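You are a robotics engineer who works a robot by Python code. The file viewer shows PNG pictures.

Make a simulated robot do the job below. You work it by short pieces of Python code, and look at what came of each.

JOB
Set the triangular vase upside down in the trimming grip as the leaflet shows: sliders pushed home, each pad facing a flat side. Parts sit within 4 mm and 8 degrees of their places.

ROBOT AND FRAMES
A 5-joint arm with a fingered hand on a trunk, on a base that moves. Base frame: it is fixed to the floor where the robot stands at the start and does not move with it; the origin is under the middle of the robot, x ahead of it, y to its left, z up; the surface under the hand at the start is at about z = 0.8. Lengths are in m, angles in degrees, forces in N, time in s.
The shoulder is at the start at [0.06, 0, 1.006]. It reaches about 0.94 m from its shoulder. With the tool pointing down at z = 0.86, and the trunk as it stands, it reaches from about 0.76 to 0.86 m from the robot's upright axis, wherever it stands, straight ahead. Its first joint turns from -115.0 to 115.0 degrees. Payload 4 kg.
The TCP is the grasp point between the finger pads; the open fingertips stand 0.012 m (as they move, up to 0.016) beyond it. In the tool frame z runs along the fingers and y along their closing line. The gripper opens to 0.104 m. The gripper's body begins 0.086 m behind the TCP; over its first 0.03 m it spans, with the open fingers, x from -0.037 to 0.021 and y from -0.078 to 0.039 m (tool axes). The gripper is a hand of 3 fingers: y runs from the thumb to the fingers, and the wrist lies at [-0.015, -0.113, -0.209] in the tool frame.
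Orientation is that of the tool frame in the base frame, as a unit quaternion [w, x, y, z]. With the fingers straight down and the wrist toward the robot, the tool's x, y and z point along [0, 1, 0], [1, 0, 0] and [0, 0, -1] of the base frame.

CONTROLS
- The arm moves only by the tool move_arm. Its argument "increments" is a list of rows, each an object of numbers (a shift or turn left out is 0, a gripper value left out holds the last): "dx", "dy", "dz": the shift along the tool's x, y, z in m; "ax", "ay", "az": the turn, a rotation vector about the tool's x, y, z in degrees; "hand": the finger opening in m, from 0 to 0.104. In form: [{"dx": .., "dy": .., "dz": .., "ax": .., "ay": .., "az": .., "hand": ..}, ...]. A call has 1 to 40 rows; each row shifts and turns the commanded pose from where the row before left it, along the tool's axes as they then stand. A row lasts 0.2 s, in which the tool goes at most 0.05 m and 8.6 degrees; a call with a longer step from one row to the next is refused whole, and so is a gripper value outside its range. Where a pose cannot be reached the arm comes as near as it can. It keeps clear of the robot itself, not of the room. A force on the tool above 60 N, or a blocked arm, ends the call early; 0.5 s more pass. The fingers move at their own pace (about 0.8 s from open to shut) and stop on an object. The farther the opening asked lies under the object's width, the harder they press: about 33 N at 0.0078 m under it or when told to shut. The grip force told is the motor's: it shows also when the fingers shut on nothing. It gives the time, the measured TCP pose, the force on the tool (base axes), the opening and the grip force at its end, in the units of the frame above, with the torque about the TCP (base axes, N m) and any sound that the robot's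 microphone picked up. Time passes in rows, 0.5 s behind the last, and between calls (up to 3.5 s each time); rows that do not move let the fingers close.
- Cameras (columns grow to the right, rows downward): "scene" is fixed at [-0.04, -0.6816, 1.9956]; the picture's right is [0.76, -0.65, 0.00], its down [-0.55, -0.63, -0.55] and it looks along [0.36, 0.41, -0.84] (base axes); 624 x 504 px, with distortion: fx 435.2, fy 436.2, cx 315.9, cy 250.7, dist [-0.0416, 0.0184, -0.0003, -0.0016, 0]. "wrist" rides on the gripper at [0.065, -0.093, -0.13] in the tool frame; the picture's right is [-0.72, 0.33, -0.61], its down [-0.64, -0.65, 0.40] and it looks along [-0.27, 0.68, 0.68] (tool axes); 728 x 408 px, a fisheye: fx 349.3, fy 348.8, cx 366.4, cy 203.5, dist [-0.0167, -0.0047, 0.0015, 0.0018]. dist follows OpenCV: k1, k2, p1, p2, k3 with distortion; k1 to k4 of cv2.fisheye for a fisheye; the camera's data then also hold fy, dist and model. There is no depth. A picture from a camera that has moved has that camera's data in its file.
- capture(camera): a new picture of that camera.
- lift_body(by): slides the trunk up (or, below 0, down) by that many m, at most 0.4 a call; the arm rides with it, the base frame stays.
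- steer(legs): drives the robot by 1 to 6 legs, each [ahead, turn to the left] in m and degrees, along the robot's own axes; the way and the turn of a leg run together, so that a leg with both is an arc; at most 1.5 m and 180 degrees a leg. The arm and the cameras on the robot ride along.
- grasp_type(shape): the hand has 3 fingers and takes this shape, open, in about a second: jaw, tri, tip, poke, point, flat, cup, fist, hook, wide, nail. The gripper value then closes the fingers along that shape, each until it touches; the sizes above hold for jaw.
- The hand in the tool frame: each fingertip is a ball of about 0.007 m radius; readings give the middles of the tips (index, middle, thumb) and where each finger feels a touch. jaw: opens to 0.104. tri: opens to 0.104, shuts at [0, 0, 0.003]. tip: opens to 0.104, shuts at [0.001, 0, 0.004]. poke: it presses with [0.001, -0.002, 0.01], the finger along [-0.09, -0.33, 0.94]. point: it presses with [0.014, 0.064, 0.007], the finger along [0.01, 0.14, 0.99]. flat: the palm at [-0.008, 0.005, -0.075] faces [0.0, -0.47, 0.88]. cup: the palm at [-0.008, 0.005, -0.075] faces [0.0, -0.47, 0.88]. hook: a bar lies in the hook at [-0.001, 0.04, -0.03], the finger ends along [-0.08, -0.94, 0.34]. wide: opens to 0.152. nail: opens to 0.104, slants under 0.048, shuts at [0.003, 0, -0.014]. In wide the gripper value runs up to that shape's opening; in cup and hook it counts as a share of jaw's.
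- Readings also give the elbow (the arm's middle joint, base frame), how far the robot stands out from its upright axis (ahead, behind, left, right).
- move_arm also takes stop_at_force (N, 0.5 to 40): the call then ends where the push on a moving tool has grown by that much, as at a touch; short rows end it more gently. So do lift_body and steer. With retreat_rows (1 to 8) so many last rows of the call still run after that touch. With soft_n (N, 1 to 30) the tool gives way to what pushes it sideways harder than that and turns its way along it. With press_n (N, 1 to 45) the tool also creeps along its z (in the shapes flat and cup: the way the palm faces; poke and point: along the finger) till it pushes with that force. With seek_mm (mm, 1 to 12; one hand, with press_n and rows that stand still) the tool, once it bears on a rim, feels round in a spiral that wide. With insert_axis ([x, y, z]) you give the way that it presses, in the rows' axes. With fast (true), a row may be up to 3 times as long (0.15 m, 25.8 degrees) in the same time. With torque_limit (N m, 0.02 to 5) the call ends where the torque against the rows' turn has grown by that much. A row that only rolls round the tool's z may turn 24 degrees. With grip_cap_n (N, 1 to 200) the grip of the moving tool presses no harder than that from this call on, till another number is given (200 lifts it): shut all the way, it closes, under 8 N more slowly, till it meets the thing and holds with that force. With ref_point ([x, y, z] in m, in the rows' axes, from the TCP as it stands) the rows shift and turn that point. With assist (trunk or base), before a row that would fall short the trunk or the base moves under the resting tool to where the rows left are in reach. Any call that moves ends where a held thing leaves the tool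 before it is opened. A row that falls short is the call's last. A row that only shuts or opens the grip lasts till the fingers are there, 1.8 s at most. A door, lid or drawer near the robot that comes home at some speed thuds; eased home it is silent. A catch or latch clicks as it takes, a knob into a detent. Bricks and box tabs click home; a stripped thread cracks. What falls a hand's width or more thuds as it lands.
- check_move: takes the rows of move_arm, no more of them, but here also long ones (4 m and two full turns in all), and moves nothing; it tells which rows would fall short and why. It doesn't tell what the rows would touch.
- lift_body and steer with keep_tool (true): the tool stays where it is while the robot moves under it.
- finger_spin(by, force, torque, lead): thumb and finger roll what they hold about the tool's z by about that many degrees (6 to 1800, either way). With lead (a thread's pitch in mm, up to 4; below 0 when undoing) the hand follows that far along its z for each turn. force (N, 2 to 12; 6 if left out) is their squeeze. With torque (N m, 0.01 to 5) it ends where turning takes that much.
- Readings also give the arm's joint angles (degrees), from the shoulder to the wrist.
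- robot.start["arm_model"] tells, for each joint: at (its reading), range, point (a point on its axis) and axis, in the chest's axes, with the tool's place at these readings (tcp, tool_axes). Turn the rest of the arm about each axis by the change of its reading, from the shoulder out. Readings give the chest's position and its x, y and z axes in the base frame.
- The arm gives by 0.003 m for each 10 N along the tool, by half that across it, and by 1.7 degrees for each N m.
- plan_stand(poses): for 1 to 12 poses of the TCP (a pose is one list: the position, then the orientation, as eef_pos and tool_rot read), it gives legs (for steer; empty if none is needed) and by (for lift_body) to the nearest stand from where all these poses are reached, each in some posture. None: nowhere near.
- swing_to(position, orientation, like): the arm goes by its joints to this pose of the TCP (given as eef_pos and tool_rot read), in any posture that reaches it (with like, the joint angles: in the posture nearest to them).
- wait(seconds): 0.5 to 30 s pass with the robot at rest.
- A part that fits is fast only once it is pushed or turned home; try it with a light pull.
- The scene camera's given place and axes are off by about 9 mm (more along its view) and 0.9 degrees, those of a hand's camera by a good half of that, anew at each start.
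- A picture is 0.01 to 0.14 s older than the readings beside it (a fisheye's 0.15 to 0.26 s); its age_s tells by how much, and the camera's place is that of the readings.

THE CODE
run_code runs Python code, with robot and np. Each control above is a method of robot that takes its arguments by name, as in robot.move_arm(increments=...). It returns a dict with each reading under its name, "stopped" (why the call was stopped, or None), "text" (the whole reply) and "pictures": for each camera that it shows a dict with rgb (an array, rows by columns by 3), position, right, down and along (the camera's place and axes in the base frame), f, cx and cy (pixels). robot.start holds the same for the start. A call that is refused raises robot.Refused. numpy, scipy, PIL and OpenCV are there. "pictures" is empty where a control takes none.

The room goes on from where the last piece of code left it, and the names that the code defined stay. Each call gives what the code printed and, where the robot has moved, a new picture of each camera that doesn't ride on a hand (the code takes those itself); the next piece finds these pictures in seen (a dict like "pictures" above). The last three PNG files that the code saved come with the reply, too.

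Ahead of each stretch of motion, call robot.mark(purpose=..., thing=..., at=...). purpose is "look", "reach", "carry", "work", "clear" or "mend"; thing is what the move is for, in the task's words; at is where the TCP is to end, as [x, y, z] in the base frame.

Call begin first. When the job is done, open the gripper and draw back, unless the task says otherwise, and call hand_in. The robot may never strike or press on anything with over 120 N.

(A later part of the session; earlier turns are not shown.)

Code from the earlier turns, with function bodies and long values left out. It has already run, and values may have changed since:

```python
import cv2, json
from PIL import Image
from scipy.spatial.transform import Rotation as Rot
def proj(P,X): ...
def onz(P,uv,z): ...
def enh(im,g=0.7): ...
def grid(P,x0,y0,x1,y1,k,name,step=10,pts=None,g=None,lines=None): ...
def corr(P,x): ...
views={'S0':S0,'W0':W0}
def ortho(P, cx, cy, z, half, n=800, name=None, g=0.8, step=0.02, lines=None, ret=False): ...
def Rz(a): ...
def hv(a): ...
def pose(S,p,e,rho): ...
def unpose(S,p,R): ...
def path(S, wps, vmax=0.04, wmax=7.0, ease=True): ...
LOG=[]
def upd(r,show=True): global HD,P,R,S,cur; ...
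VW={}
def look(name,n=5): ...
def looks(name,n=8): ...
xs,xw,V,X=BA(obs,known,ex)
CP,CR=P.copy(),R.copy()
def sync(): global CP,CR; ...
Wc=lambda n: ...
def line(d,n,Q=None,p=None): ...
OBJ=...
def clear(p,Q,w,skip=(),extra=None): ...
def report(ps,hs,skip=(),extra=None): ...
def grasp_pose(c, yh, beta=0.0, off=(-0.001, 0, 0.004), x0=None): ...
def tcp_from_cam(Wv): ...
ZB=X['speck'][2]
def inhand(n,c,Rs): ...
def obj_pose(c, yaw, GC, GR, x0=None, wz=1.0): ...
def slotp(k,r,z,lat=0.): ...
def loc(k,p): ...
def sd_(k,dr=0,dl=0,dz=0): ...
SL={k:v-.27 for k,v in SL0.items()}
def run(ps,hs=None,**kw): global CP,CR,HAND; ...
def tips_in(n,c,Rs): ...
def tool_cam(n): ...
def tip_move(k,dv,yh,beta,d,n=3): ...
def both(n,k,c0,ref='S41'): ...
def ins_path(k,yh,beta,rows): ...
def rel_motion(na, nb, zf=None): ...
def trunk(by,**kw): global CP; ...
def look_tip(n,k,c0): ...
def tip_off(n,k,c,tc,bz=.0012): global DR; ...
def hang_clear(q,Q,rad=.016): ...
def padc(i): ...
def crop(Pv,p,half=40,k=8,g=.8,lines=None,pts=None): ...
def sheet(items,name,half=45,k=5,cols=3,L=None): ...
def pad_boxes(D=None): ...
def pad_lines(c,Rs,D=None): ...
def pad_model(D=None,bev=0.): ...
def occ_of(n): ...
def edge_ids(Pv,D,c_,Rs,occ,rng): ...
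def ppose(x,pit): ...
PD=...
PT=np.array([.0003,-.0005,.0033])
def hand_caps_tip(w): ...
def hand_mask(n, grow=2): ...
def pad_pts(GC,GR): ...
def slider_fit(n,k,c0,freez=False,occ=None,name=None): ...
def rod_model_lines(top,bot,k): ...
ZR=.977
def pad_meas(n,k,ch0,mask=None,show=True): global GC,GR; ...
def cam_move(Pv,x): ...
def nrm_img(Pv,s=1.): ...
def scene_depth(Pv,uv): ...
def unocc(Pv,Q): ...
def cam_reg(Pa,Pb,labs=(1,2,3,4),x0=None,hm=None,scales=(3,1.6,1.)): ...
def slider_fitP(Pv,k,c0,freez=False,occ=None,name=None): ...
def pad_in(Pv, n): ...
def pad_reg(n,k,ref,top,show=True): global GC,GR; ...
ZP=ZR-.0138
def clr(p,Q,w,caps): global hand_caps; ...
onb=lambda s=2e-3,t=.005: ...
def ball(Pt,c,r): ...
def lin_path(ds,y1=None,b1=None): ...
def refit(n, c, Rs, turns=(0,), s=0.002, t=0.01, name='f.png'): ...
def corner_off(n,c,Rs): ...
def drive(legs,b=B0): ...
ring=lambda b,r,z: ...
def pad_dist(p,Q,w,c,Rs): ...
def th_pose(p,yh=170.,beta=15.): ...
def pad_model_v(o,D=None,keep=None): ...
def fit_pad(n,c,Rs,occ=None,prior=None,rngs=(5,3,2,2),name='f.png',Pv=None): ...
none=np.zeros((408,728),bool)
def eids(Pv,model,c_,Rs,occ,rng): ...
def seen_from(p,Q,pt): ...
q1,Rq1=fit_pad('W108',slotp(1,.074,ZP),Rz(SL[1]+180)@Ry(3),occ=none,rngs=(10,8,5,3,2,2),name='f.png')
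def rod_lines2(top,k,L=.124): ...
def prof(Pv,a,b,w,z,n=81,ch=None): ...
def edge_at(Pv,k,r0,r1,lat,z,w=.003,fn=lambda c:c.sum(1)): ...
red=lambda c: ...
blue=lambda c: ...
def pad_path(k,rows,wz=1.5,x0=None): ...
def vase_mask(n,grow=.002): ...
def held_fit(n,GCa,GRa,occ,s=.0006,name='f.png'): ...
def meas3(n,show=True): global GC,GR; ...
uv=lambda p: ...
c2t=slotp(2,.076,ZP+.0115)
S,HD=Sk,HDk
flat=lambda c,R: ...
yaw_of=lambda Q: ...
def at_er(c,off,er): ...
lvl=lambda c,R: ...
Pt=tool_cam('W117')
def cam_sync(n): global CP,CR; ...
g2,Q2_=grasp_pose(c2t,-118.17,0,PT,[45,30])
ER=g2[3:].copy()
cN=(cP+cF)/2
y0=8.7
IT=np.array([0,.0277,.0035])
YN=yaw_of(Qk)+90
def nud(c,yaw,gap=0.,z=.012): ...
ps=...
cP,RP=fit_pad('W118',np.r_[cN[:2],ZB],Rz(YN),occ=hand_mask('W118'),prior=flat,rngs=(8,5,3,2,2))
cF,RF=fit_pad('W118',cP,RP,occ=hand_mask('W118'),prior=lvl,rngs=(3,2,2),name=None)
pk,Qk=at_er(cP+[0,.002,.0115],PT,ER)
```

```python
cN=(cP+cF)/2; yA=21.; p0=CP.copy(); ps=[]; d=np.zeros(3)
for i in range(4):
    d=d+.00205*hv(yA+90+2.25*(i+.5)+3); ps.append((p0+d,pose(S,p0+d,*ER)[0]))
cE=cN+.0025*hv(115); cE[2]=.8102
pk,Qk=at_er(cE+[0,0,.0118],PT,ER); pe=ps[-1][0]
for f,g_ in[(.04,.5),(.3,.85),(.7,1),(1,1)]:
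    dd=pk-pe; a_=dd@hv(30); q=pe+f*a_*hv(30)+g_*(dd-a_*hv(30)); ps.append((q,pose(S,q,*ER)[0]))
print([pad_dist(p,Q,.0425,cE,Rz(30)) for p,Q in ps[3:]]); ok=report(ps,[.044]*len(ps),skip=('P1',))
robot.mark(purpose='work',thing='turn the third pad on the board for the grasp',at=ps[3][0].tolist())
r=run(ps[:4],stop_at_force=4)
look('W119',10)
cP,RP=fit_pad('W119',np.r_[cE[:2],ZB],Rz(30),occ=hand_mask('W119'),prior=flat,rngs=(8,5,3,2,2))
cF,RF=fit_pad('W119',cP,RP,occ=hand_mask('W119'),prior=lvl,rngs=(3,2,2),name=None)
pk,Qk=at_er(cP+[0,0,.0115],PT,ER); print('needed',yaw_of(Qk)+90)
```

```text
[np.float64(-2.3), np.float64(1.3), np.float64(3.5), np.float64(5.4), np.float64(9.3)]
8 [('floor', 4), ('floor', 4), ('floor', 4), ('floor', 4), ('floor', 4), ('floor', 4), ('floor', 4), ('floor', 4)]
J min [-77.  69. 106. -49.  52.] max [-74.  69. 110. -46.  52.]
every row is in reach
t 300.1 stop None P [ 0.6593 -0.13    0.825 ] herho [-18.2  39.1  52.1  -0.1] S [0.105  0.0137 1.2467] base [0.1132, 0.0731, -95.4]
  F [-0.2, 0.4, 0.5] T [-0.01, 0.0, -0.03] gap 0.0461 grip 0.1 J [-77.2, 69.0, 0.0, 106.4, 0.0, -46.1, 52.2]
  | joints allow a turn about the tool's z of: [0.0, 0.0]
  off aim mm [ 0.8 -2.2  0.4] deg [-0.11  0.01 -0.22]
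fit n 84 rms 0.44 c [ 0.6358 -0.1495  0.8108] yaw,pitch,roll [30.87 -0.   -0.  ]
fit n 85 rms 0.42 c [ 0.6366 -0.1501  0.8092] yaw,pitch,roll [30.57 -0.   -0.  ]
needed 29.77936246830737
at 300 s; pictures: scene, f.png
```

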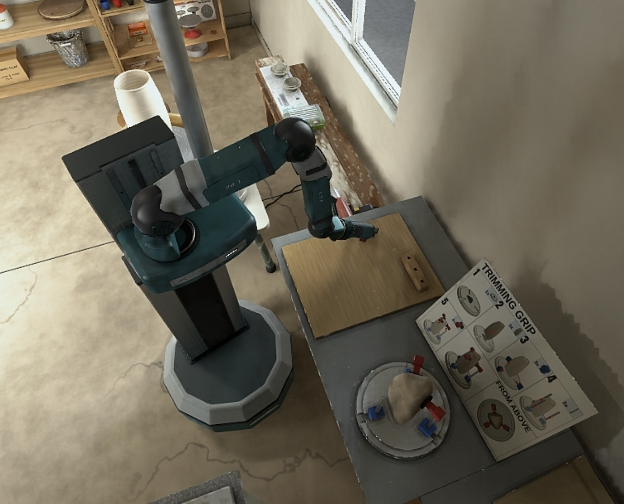

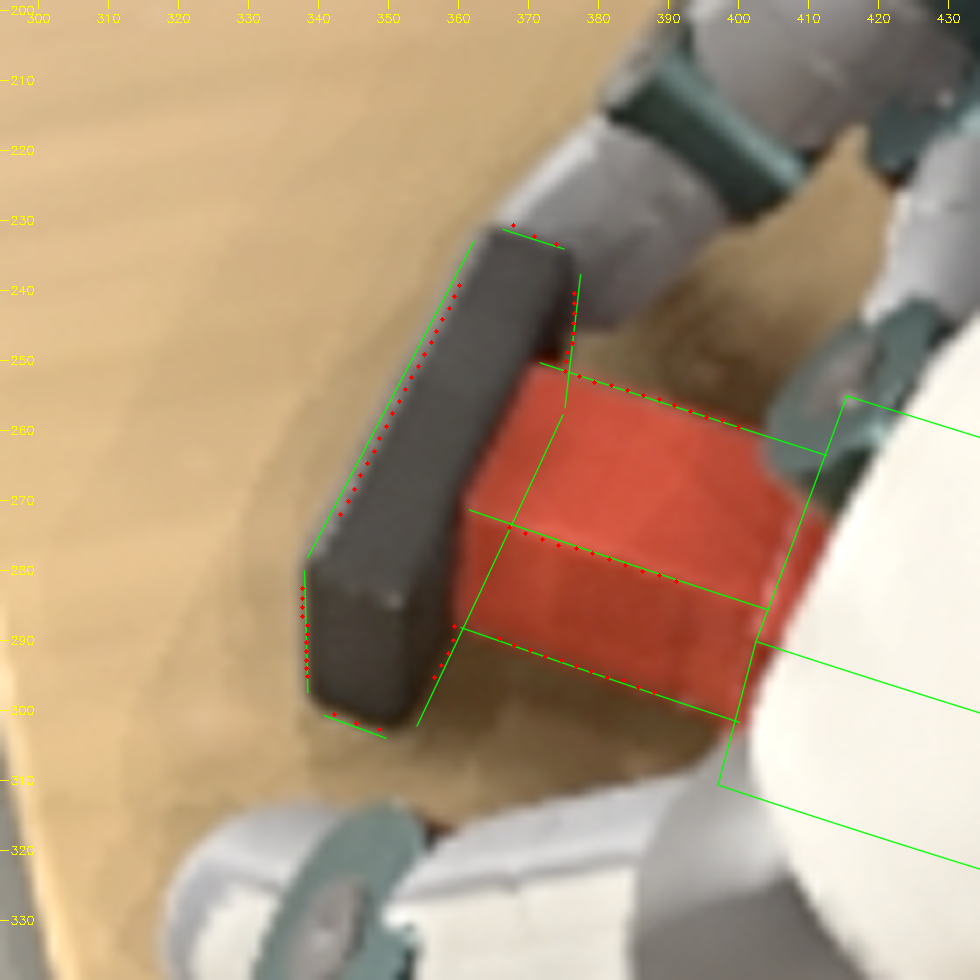

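```python
cam_sync('W119'); cN=(cP+cF)/2; yN=30.7
pk,Qk=at_er(cN+Rz(yN)@[.0015,0,.0115],PT,ER); pe=CP.copy(); ps=[]
for f,g_ in[(.03,.45),(.25,.8),(.62,1),(.9,1),(1,1)]:
    dd=pk-pe; a_=dd@hv(yN); q=pe+f*a_*hv(yN)+g_*(dd-a_*hv(yN)); ps.append((q,pose(S,q,*ER)[0]))
hs=[None,None,None,.04,.036]
print([pad_dist(p,Q,w or .0425,cN,Rz(yN)) for (p,Q),w in zip(ps,hs)])
robot.mark(purpose='reach',thing='third pad',at=pk.tolist())
r=run(ps,hs,stop_at_force=4)
look('W120',10)
cP,RP=fit_pad('W120',np.r_[cN[:2],ZB],Rz(yN),occ=hand_mask('W120'),prior=flat,rngs=(8,5,3,2,2))
cF,RF=fit_pad('W120',cP,RP,occ=hand_mask('W120'),prior=lvl,rngs=(3,2,2),name=None)
cam_sync('W120'); print('pinch in pad',((CP+CR@PT-cF)@RF*1e3).round(1),((CP+CR@PT-cP)@RP*1e3).round(1),tips_in('W120',cF,RF), (RF.T@CR[:,1]).round(3))
```

```text
[np.float64(0.8), np.float64(3.5), np.float64(3.5), np.float64(8.0), np.float64(6.0)]
t 302.3 stop stopped in row 5: the held thing left the tool; the commanded pose is now the measured one P [ 0.6395 -0.1484  0.8237] herho [-20.7  39.4  52.2   0.1] S [0.1048 0.0139 1.2467] base [0.1132, 0.0731, -95.4]
  F [0.1, 0.0, 1.3] T [0.04, 0.02, -0.01] gap 0.0348 grip 0.0 J [-74.7, 69.0, 0.0, 108.6, 0.0, -48.2, 52.2]
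  | touch: [[-0.0044, 0.026, 0.0112], -, [-0.0047, -0.0263, 0.0114]]
  | joints allow a turn about the tool's z of: [0.0, 0.0]
  | stopped in row 5: the held thing left the tool; the commanded pose is now the measured one
  off aim mm [ 3.7  2.2 -0.2] deg [0.16 0.21 0.32]
fit n 136 rms 0.35 c [ 0.6356 -0.1496  0.8108] yaw,pitch,roll [31.18  0.   -0.  ]
fit n 156 rms 0.41 c [ 0.6365 -0.1503  0.809 ] yaw,pitch,roll [31.36  0.   -0.  ]
pinch in pad [ 5.4  1.  11.6] [ 5.8 -0.1  9.9] [[  5.2 -23.9  11.6]
 [-33.8   5.1  47.6]
 [  6.6  25.7  11.8]] [-0.02  -1.    -0.002]
at 302 s; pictures: scene, f.png
```

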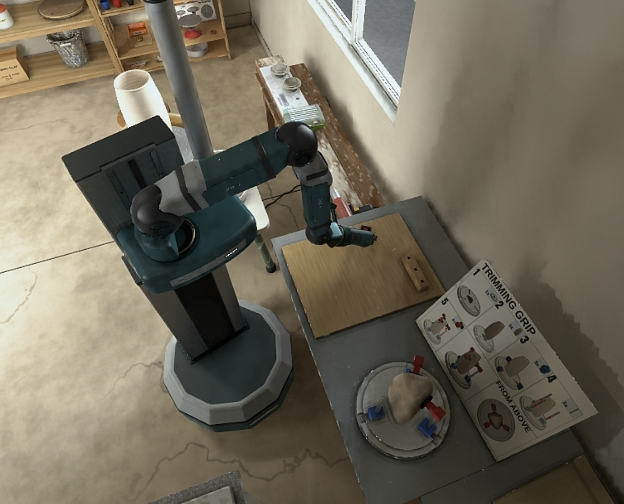

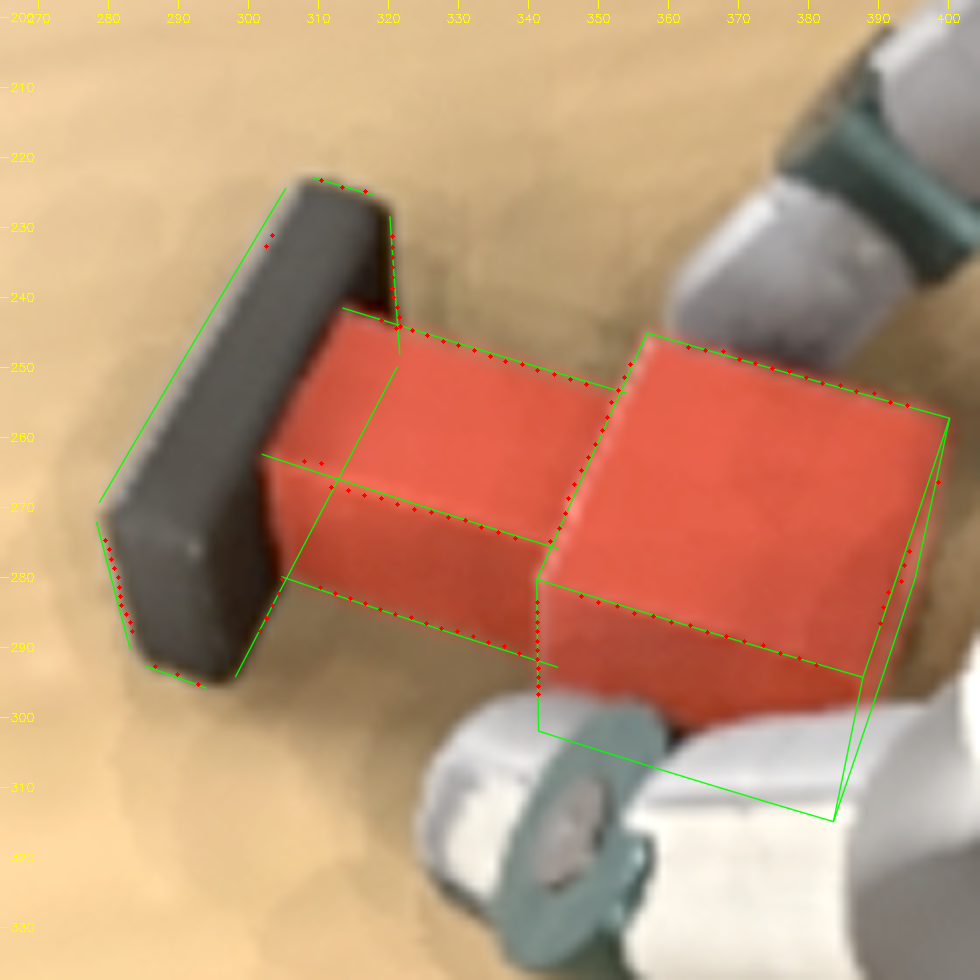

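```python
cam_sync('W120'); d=RP@np.array([-.004,-.0004,.0021]); ps=line(d,2); ps+= [ps[-1]]
r=run(ps,[.032,.027,.027],grip_cap_n=15)
look('W121',6)
c_,R_=fit_pad('W121',cP,RP,occ=hand_mask('W121'),prior=flat,rngs=(5,3,2,2),name=None); cam_sync('W121'); print('pinch in pad',((CP+CR@PT-c_)@R_*1e3).round(1))
```

```text
t 303.4 stop None P [ 0.6358 -0.1517  0.8253] herho [-21.2  39.5  52.    0.1] S [0.1049 0.0137 1.2467] base [0.1132, 0.0731, -95.4]
  F [0.0, 0.4, -0.3] T [0.0, 0.01, 0.0] gap 0.0277 grip 2.5 J [-74.3, 68.6, 0.0, 109.3, 0.0, -48.5, 51.9]
  | touch: [[0.0008, 0.0119, 0.0038], -, [0.0002, -0.0105, 0.002]]
  | joints allow a turn about the tool's z of: [0.0, 0.0]
  off aim mm [ 0.1 -1.1  0.1] deg [0.05 0.21 0.07]
fit n 137 rms 0.39 c [ 0.6356 -0.1532  0.8108] yaw,pitch,roll [33.22  0.   -0.  ]
pinch in pad [ 4.3  1.9 11.1]
at 303 s; pictures: scene
```

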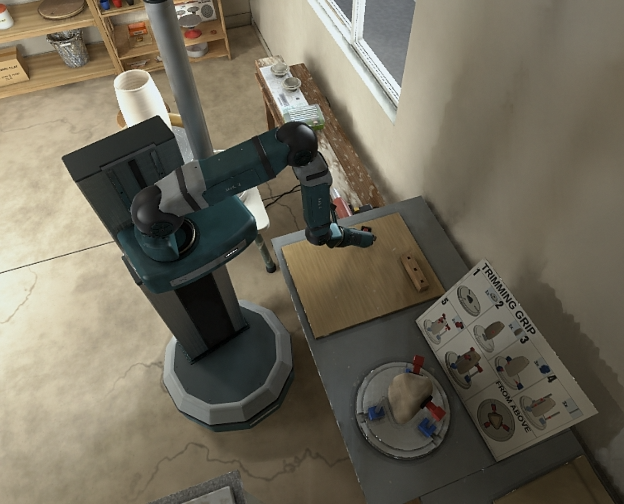

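```python
r=run([(CP,CR)]*2,[0.,0.],grip_cap_n=15)
look('W122',10)
cP,RP=fit_pad('W122',c_,R_,occ=hand_mask('W122'),prior=flat,rngs=(5,3,2,2),name=None)
cF,RF=fit_pad('W122',cP,RP,occ=hand_mask('W122'),prior=None,rngs=(3,2,2))
GC,GR=inhand('W122',cF,RF); print(GC,tips_in('W122',cF,RF),(GR[1]).round(3),cur['fingertips'])
```

```text
t 304.3 stop None P [ 0.6359 -0.1517  0.8254] herho [-21.1  39.4  52.    0. ] S [0.1049 0.0137 1.2467] base [0.1132, 0.0731, -95.4]
  F [0.0, 0.5, 0.1] T [-0.01, 0.02, 0.02] gap 0.0228 grip 6.2 J [-74.3, 68.6, 0.0, 109.3, 0.0, -48.5, 51.9]
  | mean force: [-0.16, -0.23, 0.39]
  | touch: [[-0.0002, 0.0117, 0.003], -, [-0.0004, -0.0098, 0.0022]]
  | joints allow a turn about the tool's z of: [0.0, 0.0]
  off aim mm [-0.5 -0.9  1.1] deg [ 0.1   0.02 -0.15]
fit n 138 rms 0.38 c [ 0.6356 -0.1529  0.8108] yaw,pitch,roll [32.99 -0.   -0.  ]
fit n 136 rms 0.36 c [ 0.6363 -0.1534  0.81  ] yaw,pitch,roll [33.24 -0.58 -1.11]
[-0.0099  0.002   0.0105] [[  1.8 -16.1  11.8]
 [-40.9   6.   56.4]
 [  4.   17.4  13.4]] [-0.055 -0.998 -0.019] [[-0.0005, 0.0178, 0.0024], [-0.0091, -0.0028, -0.0592], [0.0003, -0.0158, 0.0019]]
at 304 s; pictures: scene, f.png
```

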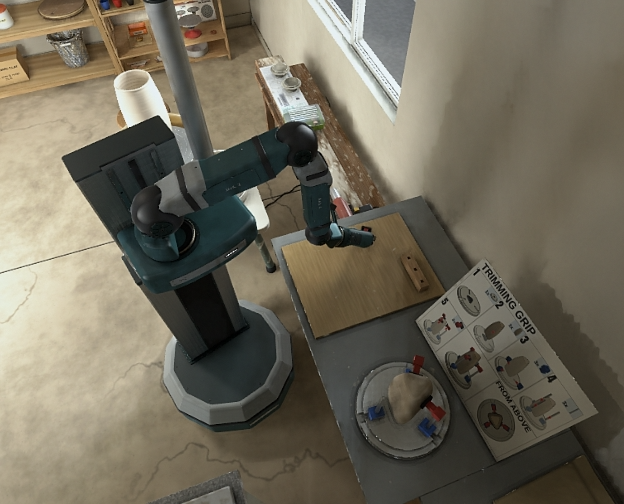

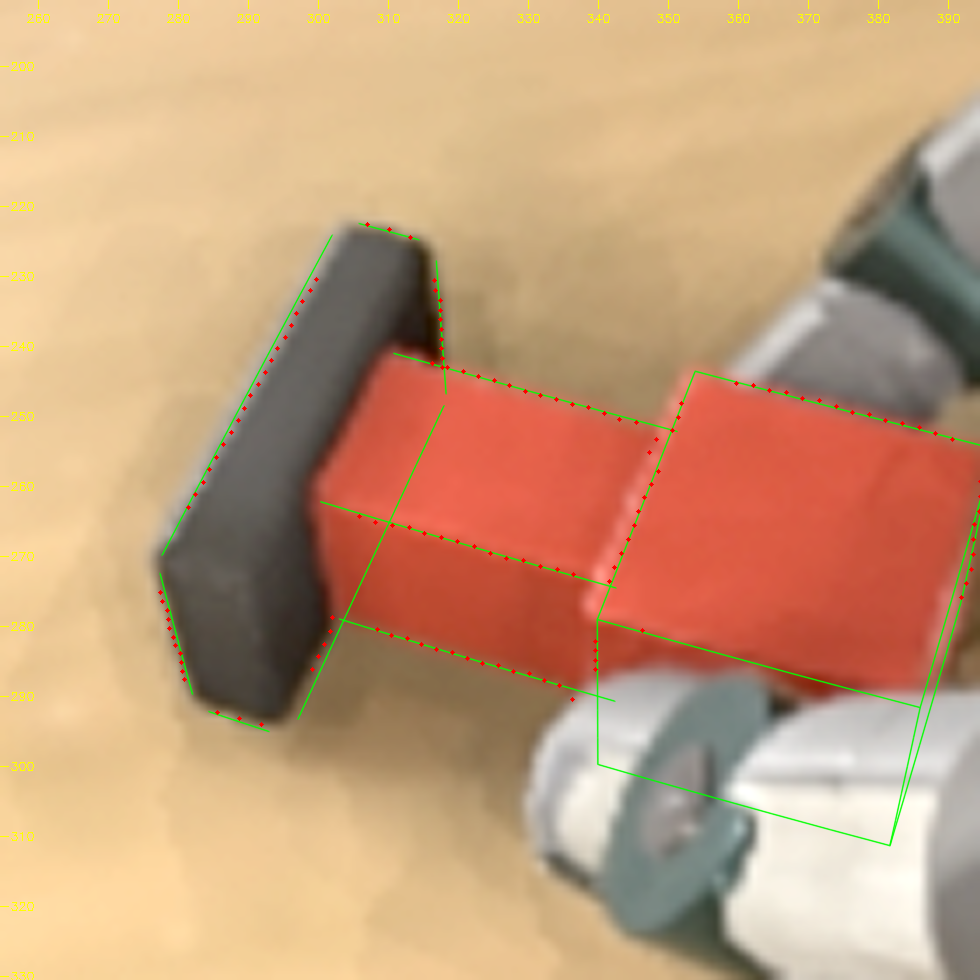

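```python
sync(); ps=[(CP+[0,0,z],pose(S,CP+[0,0,z],*unpose(S,CP,CR)[1:3])[0]) for z in(.002,.008,.017,.025)]
robot.mark(purpose='carry',thing='third pad onto its rod',at=(c2t+[0,0,.003]).tolist())
r=run(ps)
look('W123',10)
GC,GR,cp,Rp=held_fit('W123',GC,GR,hand_mask('W123'))
print(cur['fingertips'])
```

```text
t 305.5 stop None P [ 0.6354 -0.1522  0.8522] herho [-21.2  39.5  51.8   0.1] S [0.1049 0.0138 1.2467] base [0.1132, 0.0731, -95.4]
  F [-0.4, -0.1, 0.5] T [0.01, -0.01, -0.02] gap 0.0228 grip 6.7 J [-74.3, 64.4, 0.0, 112.3, 0.0, -47.3, 51.9]
  | touch: [[0.0, 0.0117, 0.0027], -, [-0.0002, -0.01, 0.0024]]
  | joints allow a turn about the tool's z of: [0.0, 0.0]
  off aim mm [-0.5 -0.5  1.8] deg [-0.02  0.1   0.02]
fit n 137 rms 0.39 c [ 0.6354 -0.1535  0.8347] yaw,pitch,roll [32.01  2.4  -0.47]
in hand [-0.0106  0.0019  0.0101] turn [ 0.7  3.  -1.1] [[2.3, -16.1, 12.2], [-42.9, 4.7, 54.8], [3.8, 17.4, 13.5]]
[[-0.0005, 0.0178, 0.0024], [-0.0086, -0.0019, -0.0595], [0.0003, -0.0158, 0.0019]]
at 306 s; pictures: scene, f.png
```

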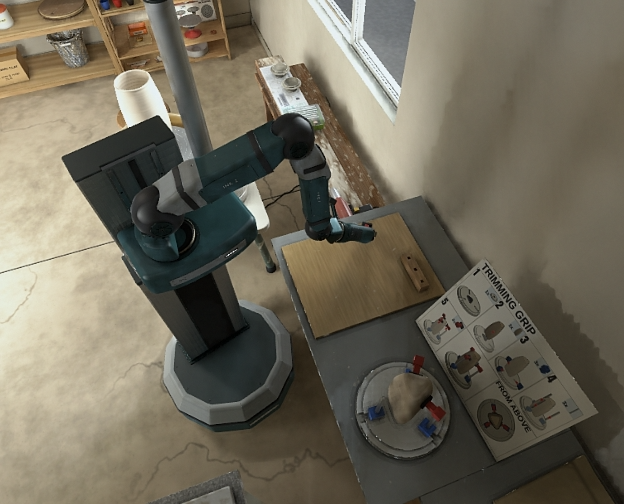

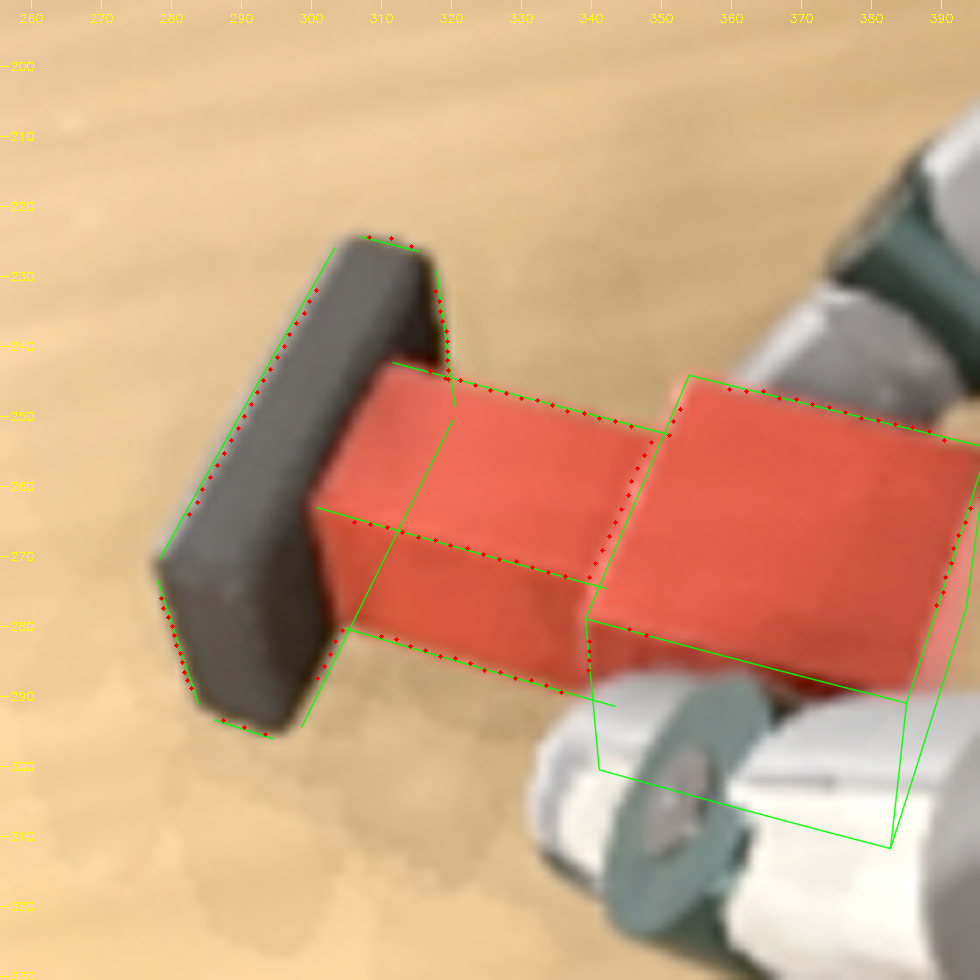

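```python
print([(l['clock'],l['finger_gap'],l['finger_force'],l['shape']) for l in LOG if 195<l['clock']<235])
for k,v in OBJ.items(): print(k,v)
for wz in(1,1.5,3):
    g,Q,er=obj_pose(slotp(2,.076,ZP+.01),SL[2]+180,GC,GR,ER,wz=wz); print(wz,g,er.round(1),Rot.from_matrix(Q@GR).as_euler('ZYX',degrees=True).round(1))
```

```text
[(196.0, 0.0033, 4.6, 'tip'), (197.2, 0.0049, 5.4, 'tip'), (200.3, 0.0054, 5.1, 'tip'), (202.0, 0.0256, 0.0, 'tip'), (203.2, 0.0255, 0.1, 'tip'), (208.7, 0.0397, 0.1, 'tip'), (210.6, 0.0203, 2.7, 'tip'), (213.3, 0.0199, 2.6, 'tip'), (214.2, 0.0194, 14.9, 'tip'), (217.8, 0.0194, 14.7, 'tip'), (219.0, 0.0194, 15.1, 'tip'), (219.7, 0.0194, 14.8, 'tip'), (221.6, 0.0195, 15.2, 'tip'), (222.5, 0.0189, 15.5, 'tip'), (224.4, 0.0373, 0.1, 'tip'), (229.5, 0.0342, 0.1, 'tip'), (231.2, 0.037, 0.1, 'tip'), (233.3, 0.0239, 3.0, 'tip'), (234.2, 0.0227, 5.1, 'tip')]
rack (array([ 0.6831, -0.306 ,  0.825 ]), array([ 0.6425, -0.4051,  0.825 ]), 0.022)
P1 (array([ 0.639, -0.153,  0.82 ]), array([ 0.6667, -0.1491,  0.82  ]), 0.017)
S1 (array([ 0.3904, -0.5704,  0.835 ]), array([ 0.3904, -0.5704,  0.84  ]), 0.02)
S2 (array([ 0.2579, -0.5746,  0.835 ]), array([ 0.2579, -0.5746,  0.84  ]), 0.02)
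S3 (array([ 0.3278, -0.6872,  0.835 ]), array([ 0.3278, -0.6872,  0.84  ]), 0.02)
R3 (array([ 0.3278, -0.6869,  0.85  ]), array([ 0.3278, -0.6869,  0.972 ]), 0.006)
R1 (array([ 0.3901, -0.5706,  0.85  ]), array([ 0.3901, -0.5706,  0.972 ]), 0.006)
R2 (array([ 0.2582, -0.5748,  0.85  ]), array([ 0.2582, -0.5748,  0.972 ]), 0.006)
Q1 (array([ 0.3899, -0.5707,  0.9732]), array([ 0.3644, -0.5865,  0.9732]), 0.017)
Q3 (array([ 0.3278, -0.6867,  0.9732]), array([ 0.3268, -0.6557,  0.9732]), 0.018)
1 [ 0.2606 -0.5742  0.9878 38.272  55.1804] [ 0.1 -0.4  0.5] [-27.7  -0.3   0.2]
1.5 [ 0.2606 -0.5742  0.9878 38.2754 55.4269] [ 0.1 -0.6  0.3] [-27.9  -0.5   0.4]
3 [ 0.2605 -0.5743  0.9878 38.2814 55.7398] [ 0.2 -0.8  0.1] [-28.1  -0.6   0.5]
at 306 s; pictures: none, as the robot has not moved
```

```python
OBJ.pop('P1',None); top2=slotp(2,.076,ZR); Pt=tool_cam('W123'); hm=hand_mask('W123')
im=views['W123']['rgb'].astype(np.uint8).copy(); im=np.ascontiguousarray(cv2.resize(enh(im,.8)[180:408,240:460],None,fx=5,fy=5,interpolation=cv2.INTER_CUBIC))
for dr,dl,dz in[(0,0,.003),(0,0,.02),(0,0,.04),(.01,0,.01),(.015,0,.01),(.02,0,.01),(.015,0,.02),(.02,0,.02),(.015,-.015,.01),(.02,-.015,.015),(0,-.04,.01),(0,-.06,.01),(.01,-.05,.0),(.025,0,.008)]:
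    g,Q,er=obj_pose(top2+sd_(2,dr,dl,dz),SL[2]+180,GC,GR,ER,wz=1.5); u=proj(Pt,((np.array([top2,top2-[0,0,.03]])-g[:3])@Q))
    print((dr,dl,dz),seen_from(g[:3],Q,top2),u[0].round(),clear(g[:3],Q,.022,extra=pad_pts(GC,GR)))
    q=((u-[240,180]+.5)*5).round().astype(int); cv2.line(im,tuple(q[0]),tuple(q[1]),(0,255,0),1); cv2.circle(im,tuple(q[0]),4,(0,255,0),-1); cv2.putText(im,'%d,%d,%d'%(dr*1e3,dl*1e3,dz*1e3),tuple(q[0]+[5,-3]),0,.45,(0,0,255),1)
Image.fromarray(im).save('a.png')
```

```text
(0, 0, 0.003) [46, 0, -4] [368. 292.] ('vase', 5)
(0, 0, 0.02) [46, 0, -6] [368. 307.] ('vase', 8)
(0, 0, 0.04) [46, 7, -1] [367. 322.] ('vase', 12)
(0.01, 0, 0.01) [46, 0, -2] [350. 294.] ('R2', 11)
(0.015, 0, 0.01) [46, 0, 0] [342. 291.] ('R2', 11)
(0.02, 0, 0.01) [46, 0, 3] [333. 289.] ('R2', 9)
(0.015, 0, 0.02) [46, 0, -4] [342. 300.] ('R2', 20)
(0.02, 0, 0.02) [46, 3, -1] [334. 298.] ('R2', 19)
(0.015, -0.015, 0.01) [46, 0, 7] [350. 270.] ('R2', 11)
(0.02, -0.015, 0.015) [46, 0, 8] [343. 273.] ('R2', 17)
(0, -0.04, 0.01) [46, 5, -2] [389. 243.] ('vase', 6)
(0, -0.06, 0.01) [46, 17, -7] [398. 219.] ('vase', 15)
(0.01, -0.05, 0.0) [46, 16, 0] [378. 217.] ('vase', 16)
(0.025, 0, 0.008) [46, 0, 7] [324. 285.] ('R2', 7)
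at 306 s; pictures: a.png
```

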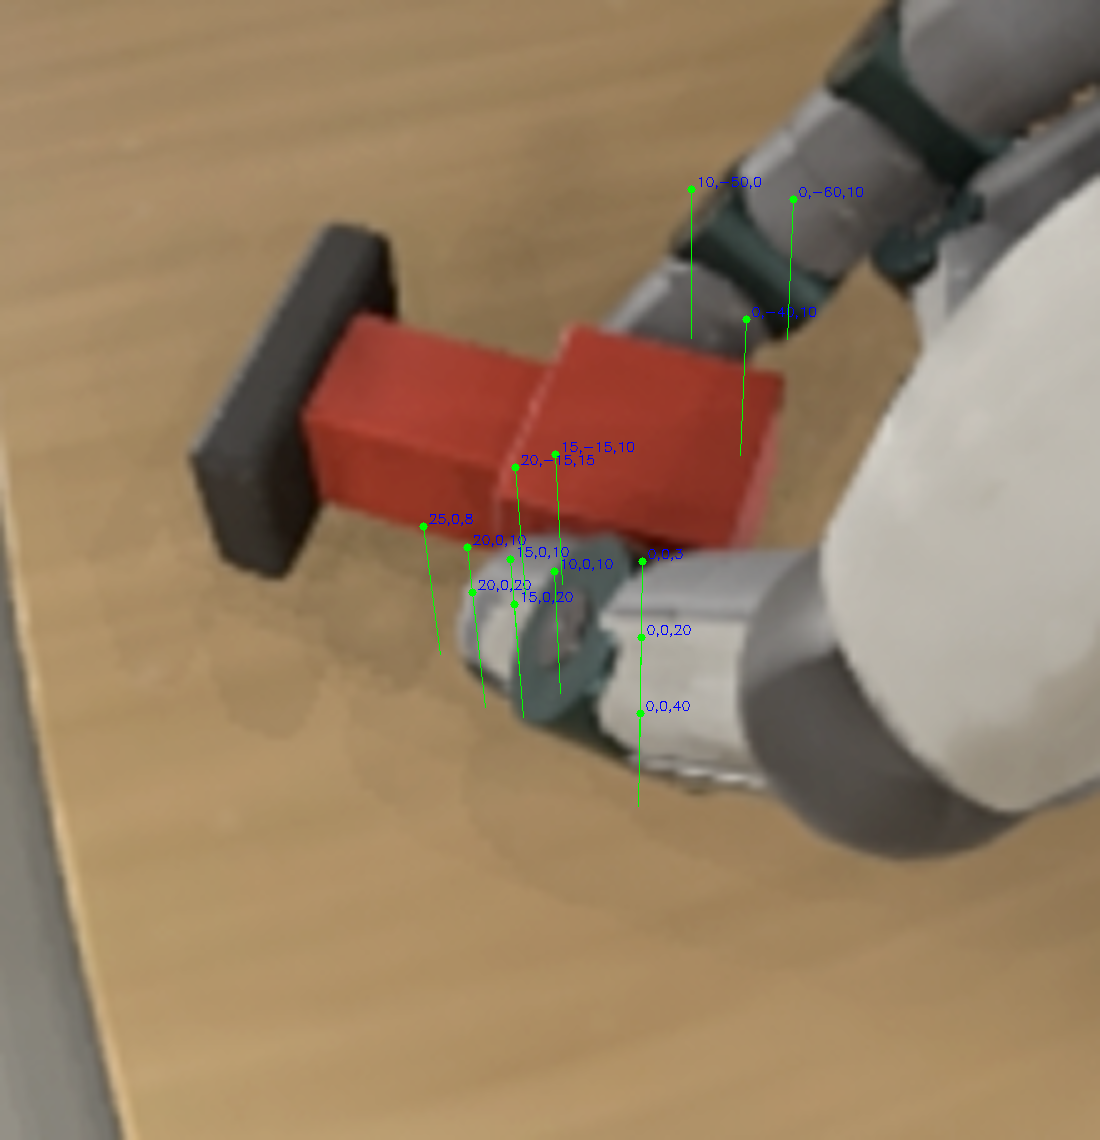

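```python
g,Q,er=obj_pose(top2+sd_(2,.029,0,.022),SL[2]+180,GC,GR,ER,wz=1.5); print(g)
e0_=unpose(S,CP,CR)[1:3]
wps=[np.r_[CP,e0_,0],np.r_[.575,-.215,.92,e0_,0],np.r_[.39,-.38,1.015,g[3:],0],np.r_[g[:3]+[.014,.065,.014],g[3:],0],np.r_[g,0]]
ps,hs=path(S,wps,vmax=.036,wmax=6); ok=report(ps,[.022]*len(ps),extra=pad_pts(GC,GR))
```

```text
[ 0.2354 -0.5605  1.0135 38.287  53.3939]
20 [('floor', 32), ('floor', 49), ('floor', 71), ('floor', 91), ('floor', 108), ('floor', 124), ('floor', 139), ('floor', 153), ('floor', 166), ('floor', 176), ('Q1', 158), ('Q1', 142), ('Q1', 129), ('Q1', 113), ('vase', 103), ('vase', 83), ('R2', 63), ('R2', 36), ('R2', 24), ('R2', 22)]
J min [-73.  31. 114. -48.  52.] max [-15.  63. 139. -31.  53.]
every row is in reach
at 306 s; pictures: scene
```

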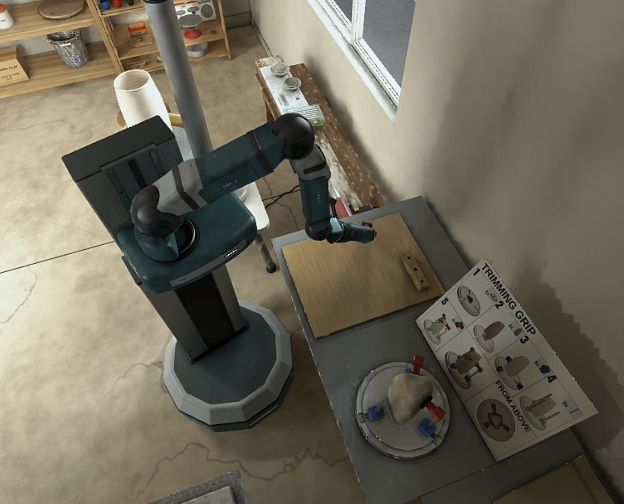

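```python
gI,QI,_=obj_pose(top2,SL[2]+180,GC,GR,ER,wz=1.5); ERI=gI[3:].copy()
p_,Q_=at_er(top2+sd_(2,.029,0,.022),GC,ERI); g=np.r_[p_,ERI]
wps=[np.r_[CP,e0_,0],np.r_[.58,-.225,.92,e0_,0],np.r_[.405,-.395,1.015,g[3:],0],np.r_[g[:3]+[.025,.055,.013],g[3:],0],np.r_[g,0]]
ps,hs=path(S,wps,vmax=.036,wmax=6); ok=report(ps,[.022]*len(ps),extra=pad_pts(GC,GR))
assert ok
r=run(ps)
look('W124',16); Sx=looks('S124',32)
GC,GR,cp,Rp=held_fit('W124',GC,GR,hand_mask('W124'))
Image.fromarray(views['W124']['rgb'].astype(np.uint8)).resize((1456,816),Image.LANCZOS).save('a.png')
Image.fromarray(ortho(Sx,.255,-.575,.977,.05,800,None,step=.01)).save('b.png')
```

```text
20 [('floor', 31), ('floor', 48), ('floor', 69), ('floor', 88), ('floor', 105), ('floor', 122), ('floor', 137), ('floor', 152), ('floor', 165), ('Q1', 168), ('Q1', 147), ('Q1', 129), ('Q1', 115), ('Q1', 98), ('Q1', 88), ('vase', 70), ('vase', 53), ('R2', 37), ('R2', 25), ('R2', 22)]
J min [-73.  33. 114. -47.  52.] max [-14.  63. 135. -31.  55.]
every row is in reach
t 310.0 stop None P [ 0.2368 -0.5614  1.0114] herho [-80.7  38.5  55.8  -0.1] S [0.1047 0.0137 1.2467] base [0.1132, 0.0731, -95.4]
  F [-0.5, -0.5, -0.5] T [-0.01, -0.01, -0.03] gap 0.0215 grip 6.7 J [-14.7, 40.2, 0.0, 119.0, 0.0, -30.8, 55.8]
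  | touch: [[0.0003, 0.012, 0.0029], -, [0.0002, -0.0107, 0.0028]]
  | joints allow a turn about the tool's z of: [0.0, 0.0]
  off aim mm [ 1.8 -0.8 -2.2] deg [ 0.25 -0.19 -0.05]
fit n 152 rms 0.31 c [ 0.2366 -0.5608  0.9969] yaw,pitch,roll [-31.02   0.4    2.92]
in hand [-0.01    0.0017  0.0102] turn [ 2.2  1.  -1.1] [[1.9, -15.8, 12.6], [-44.4, 5.8, 53.5], [2.7, 17.8, 12.5]]
at 310 s; pictures: scene, f.png, a.png, b.png
```

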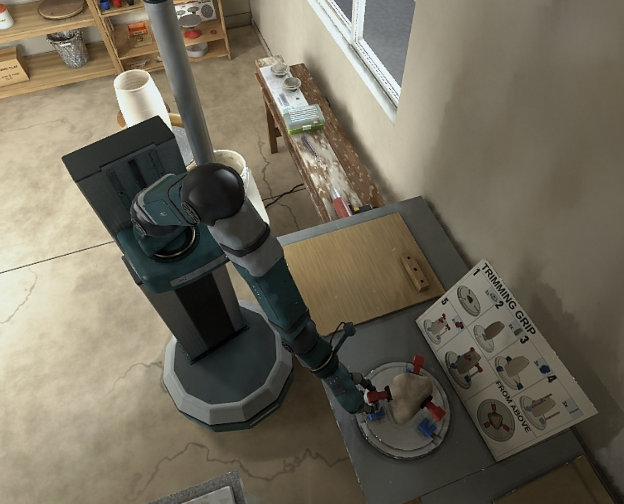

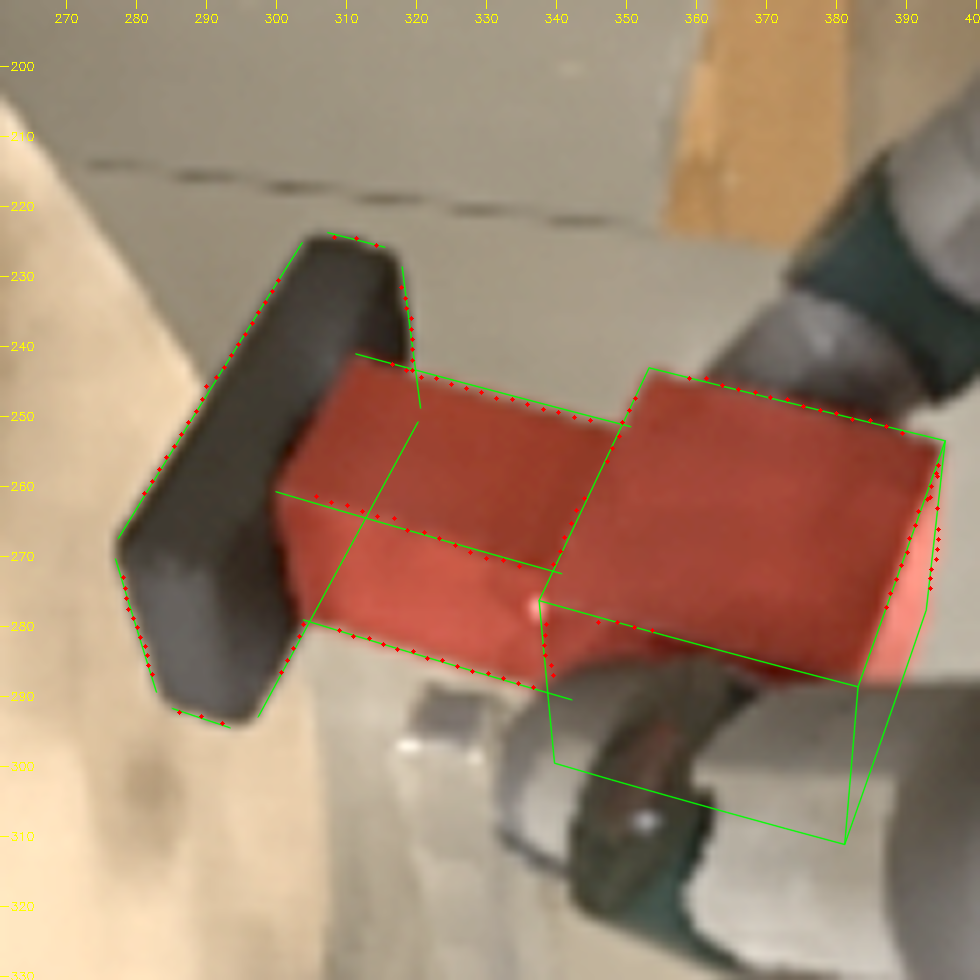

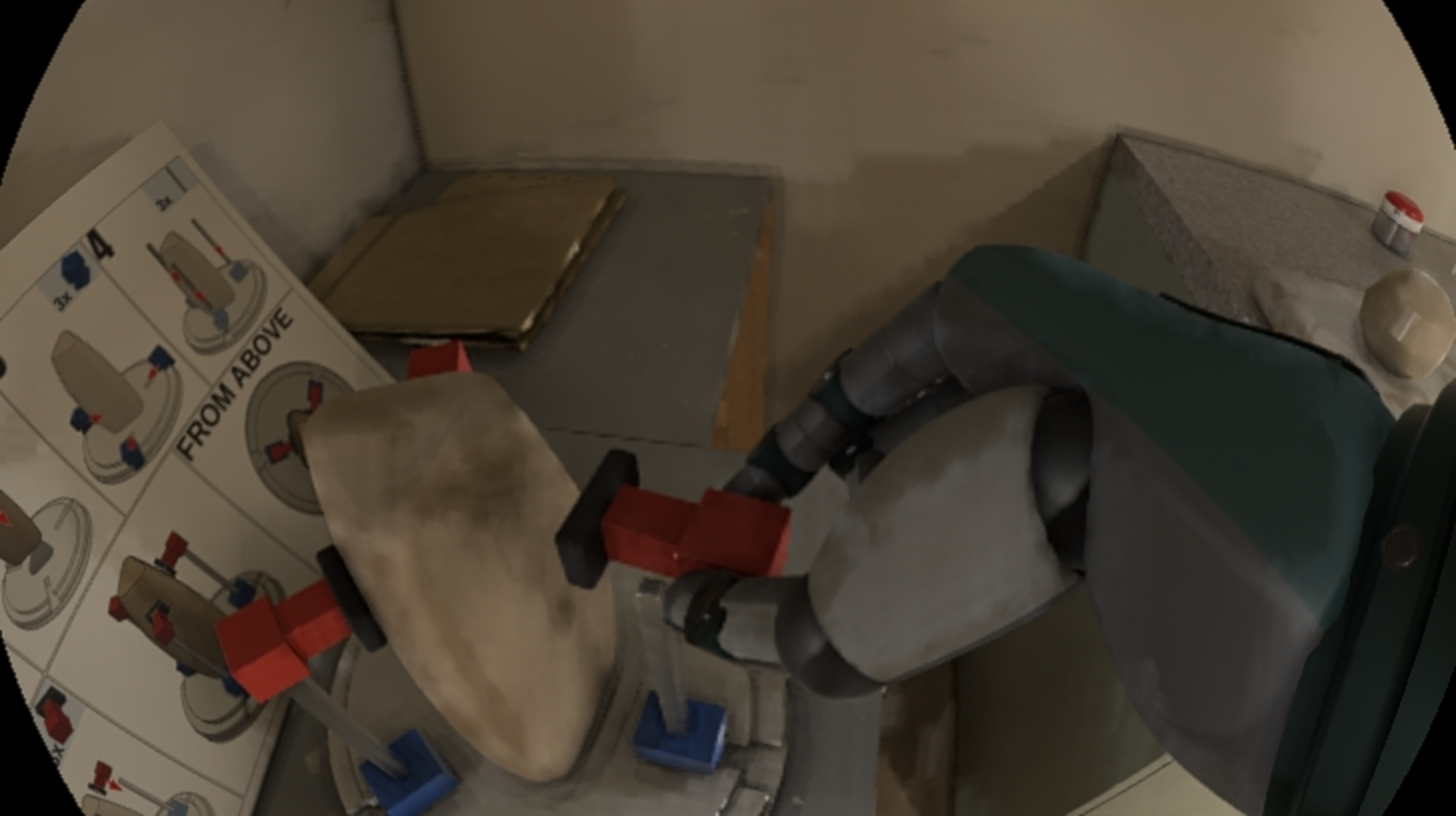

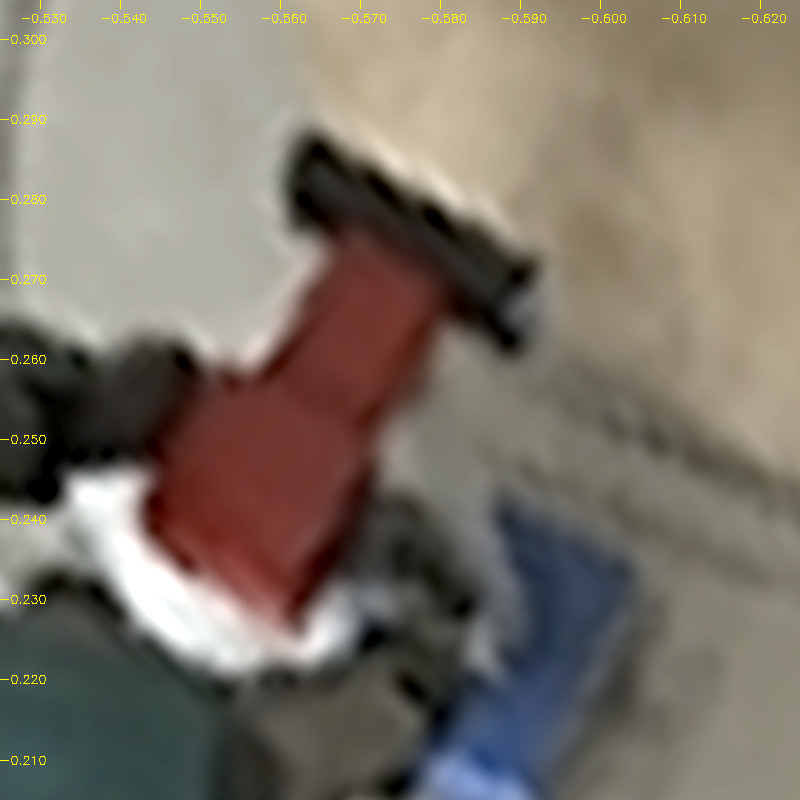

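```python
Pv=Wc('W124')
for z in(.975,.977,.979):
    t=onz(Pv,np.array([[324.6,293.4]]),z)[0]; print(z,t,loc(2,t))
top2=onz(Pv,np.array([[324.6,293.4]]),.977)[0]
grid(Pv,300,275,360,335,16,'a.png',g=.8,lines=rod_lines2(top2,2))
print(q1,Rot.from_matrix(Rq1).as_euler('ZYX',degrees=True))
cq,Rq=fit_pad('W124',q1,Rq1,occ=none,rngs=(6,4,3,2,2),name='f.png')
S6=corr(VW['S116'],xs)
im=ortho(S6,.25,-.578,.977,.025,800,None,g=1.,step=.005,lines=rod_lines2(top2,2)[1:2]).astype(float)
Image.fromarray(np.clip((im-90)*2.4,0,255).astype(np.uint8)).save('b.png')
```

```text
0.975 [ 0.2587 -0.5758  0.975 ] [[0.0752 0.0007 0.975 ]]
0.977 [ 0.2587 -0.5746  0.977 ] [[ 0.0758 -0.0004  0.977 ]]
0.979 [ 0.2587 -0.5734  0.979 ] [[ 0.0764 -0.0015  0.979 ]]
[ 0.3886 -0.5705  0.9621] [-150.0268    4.4582   -0.2079]
fit n 213 rms 0.27 c [ 0.3908 -0.5707  0.964 ] yaw,pitch,roll [-149.34    5.29   -0.39]
at 310 s; pictures: a.png, f.png, b.png
```

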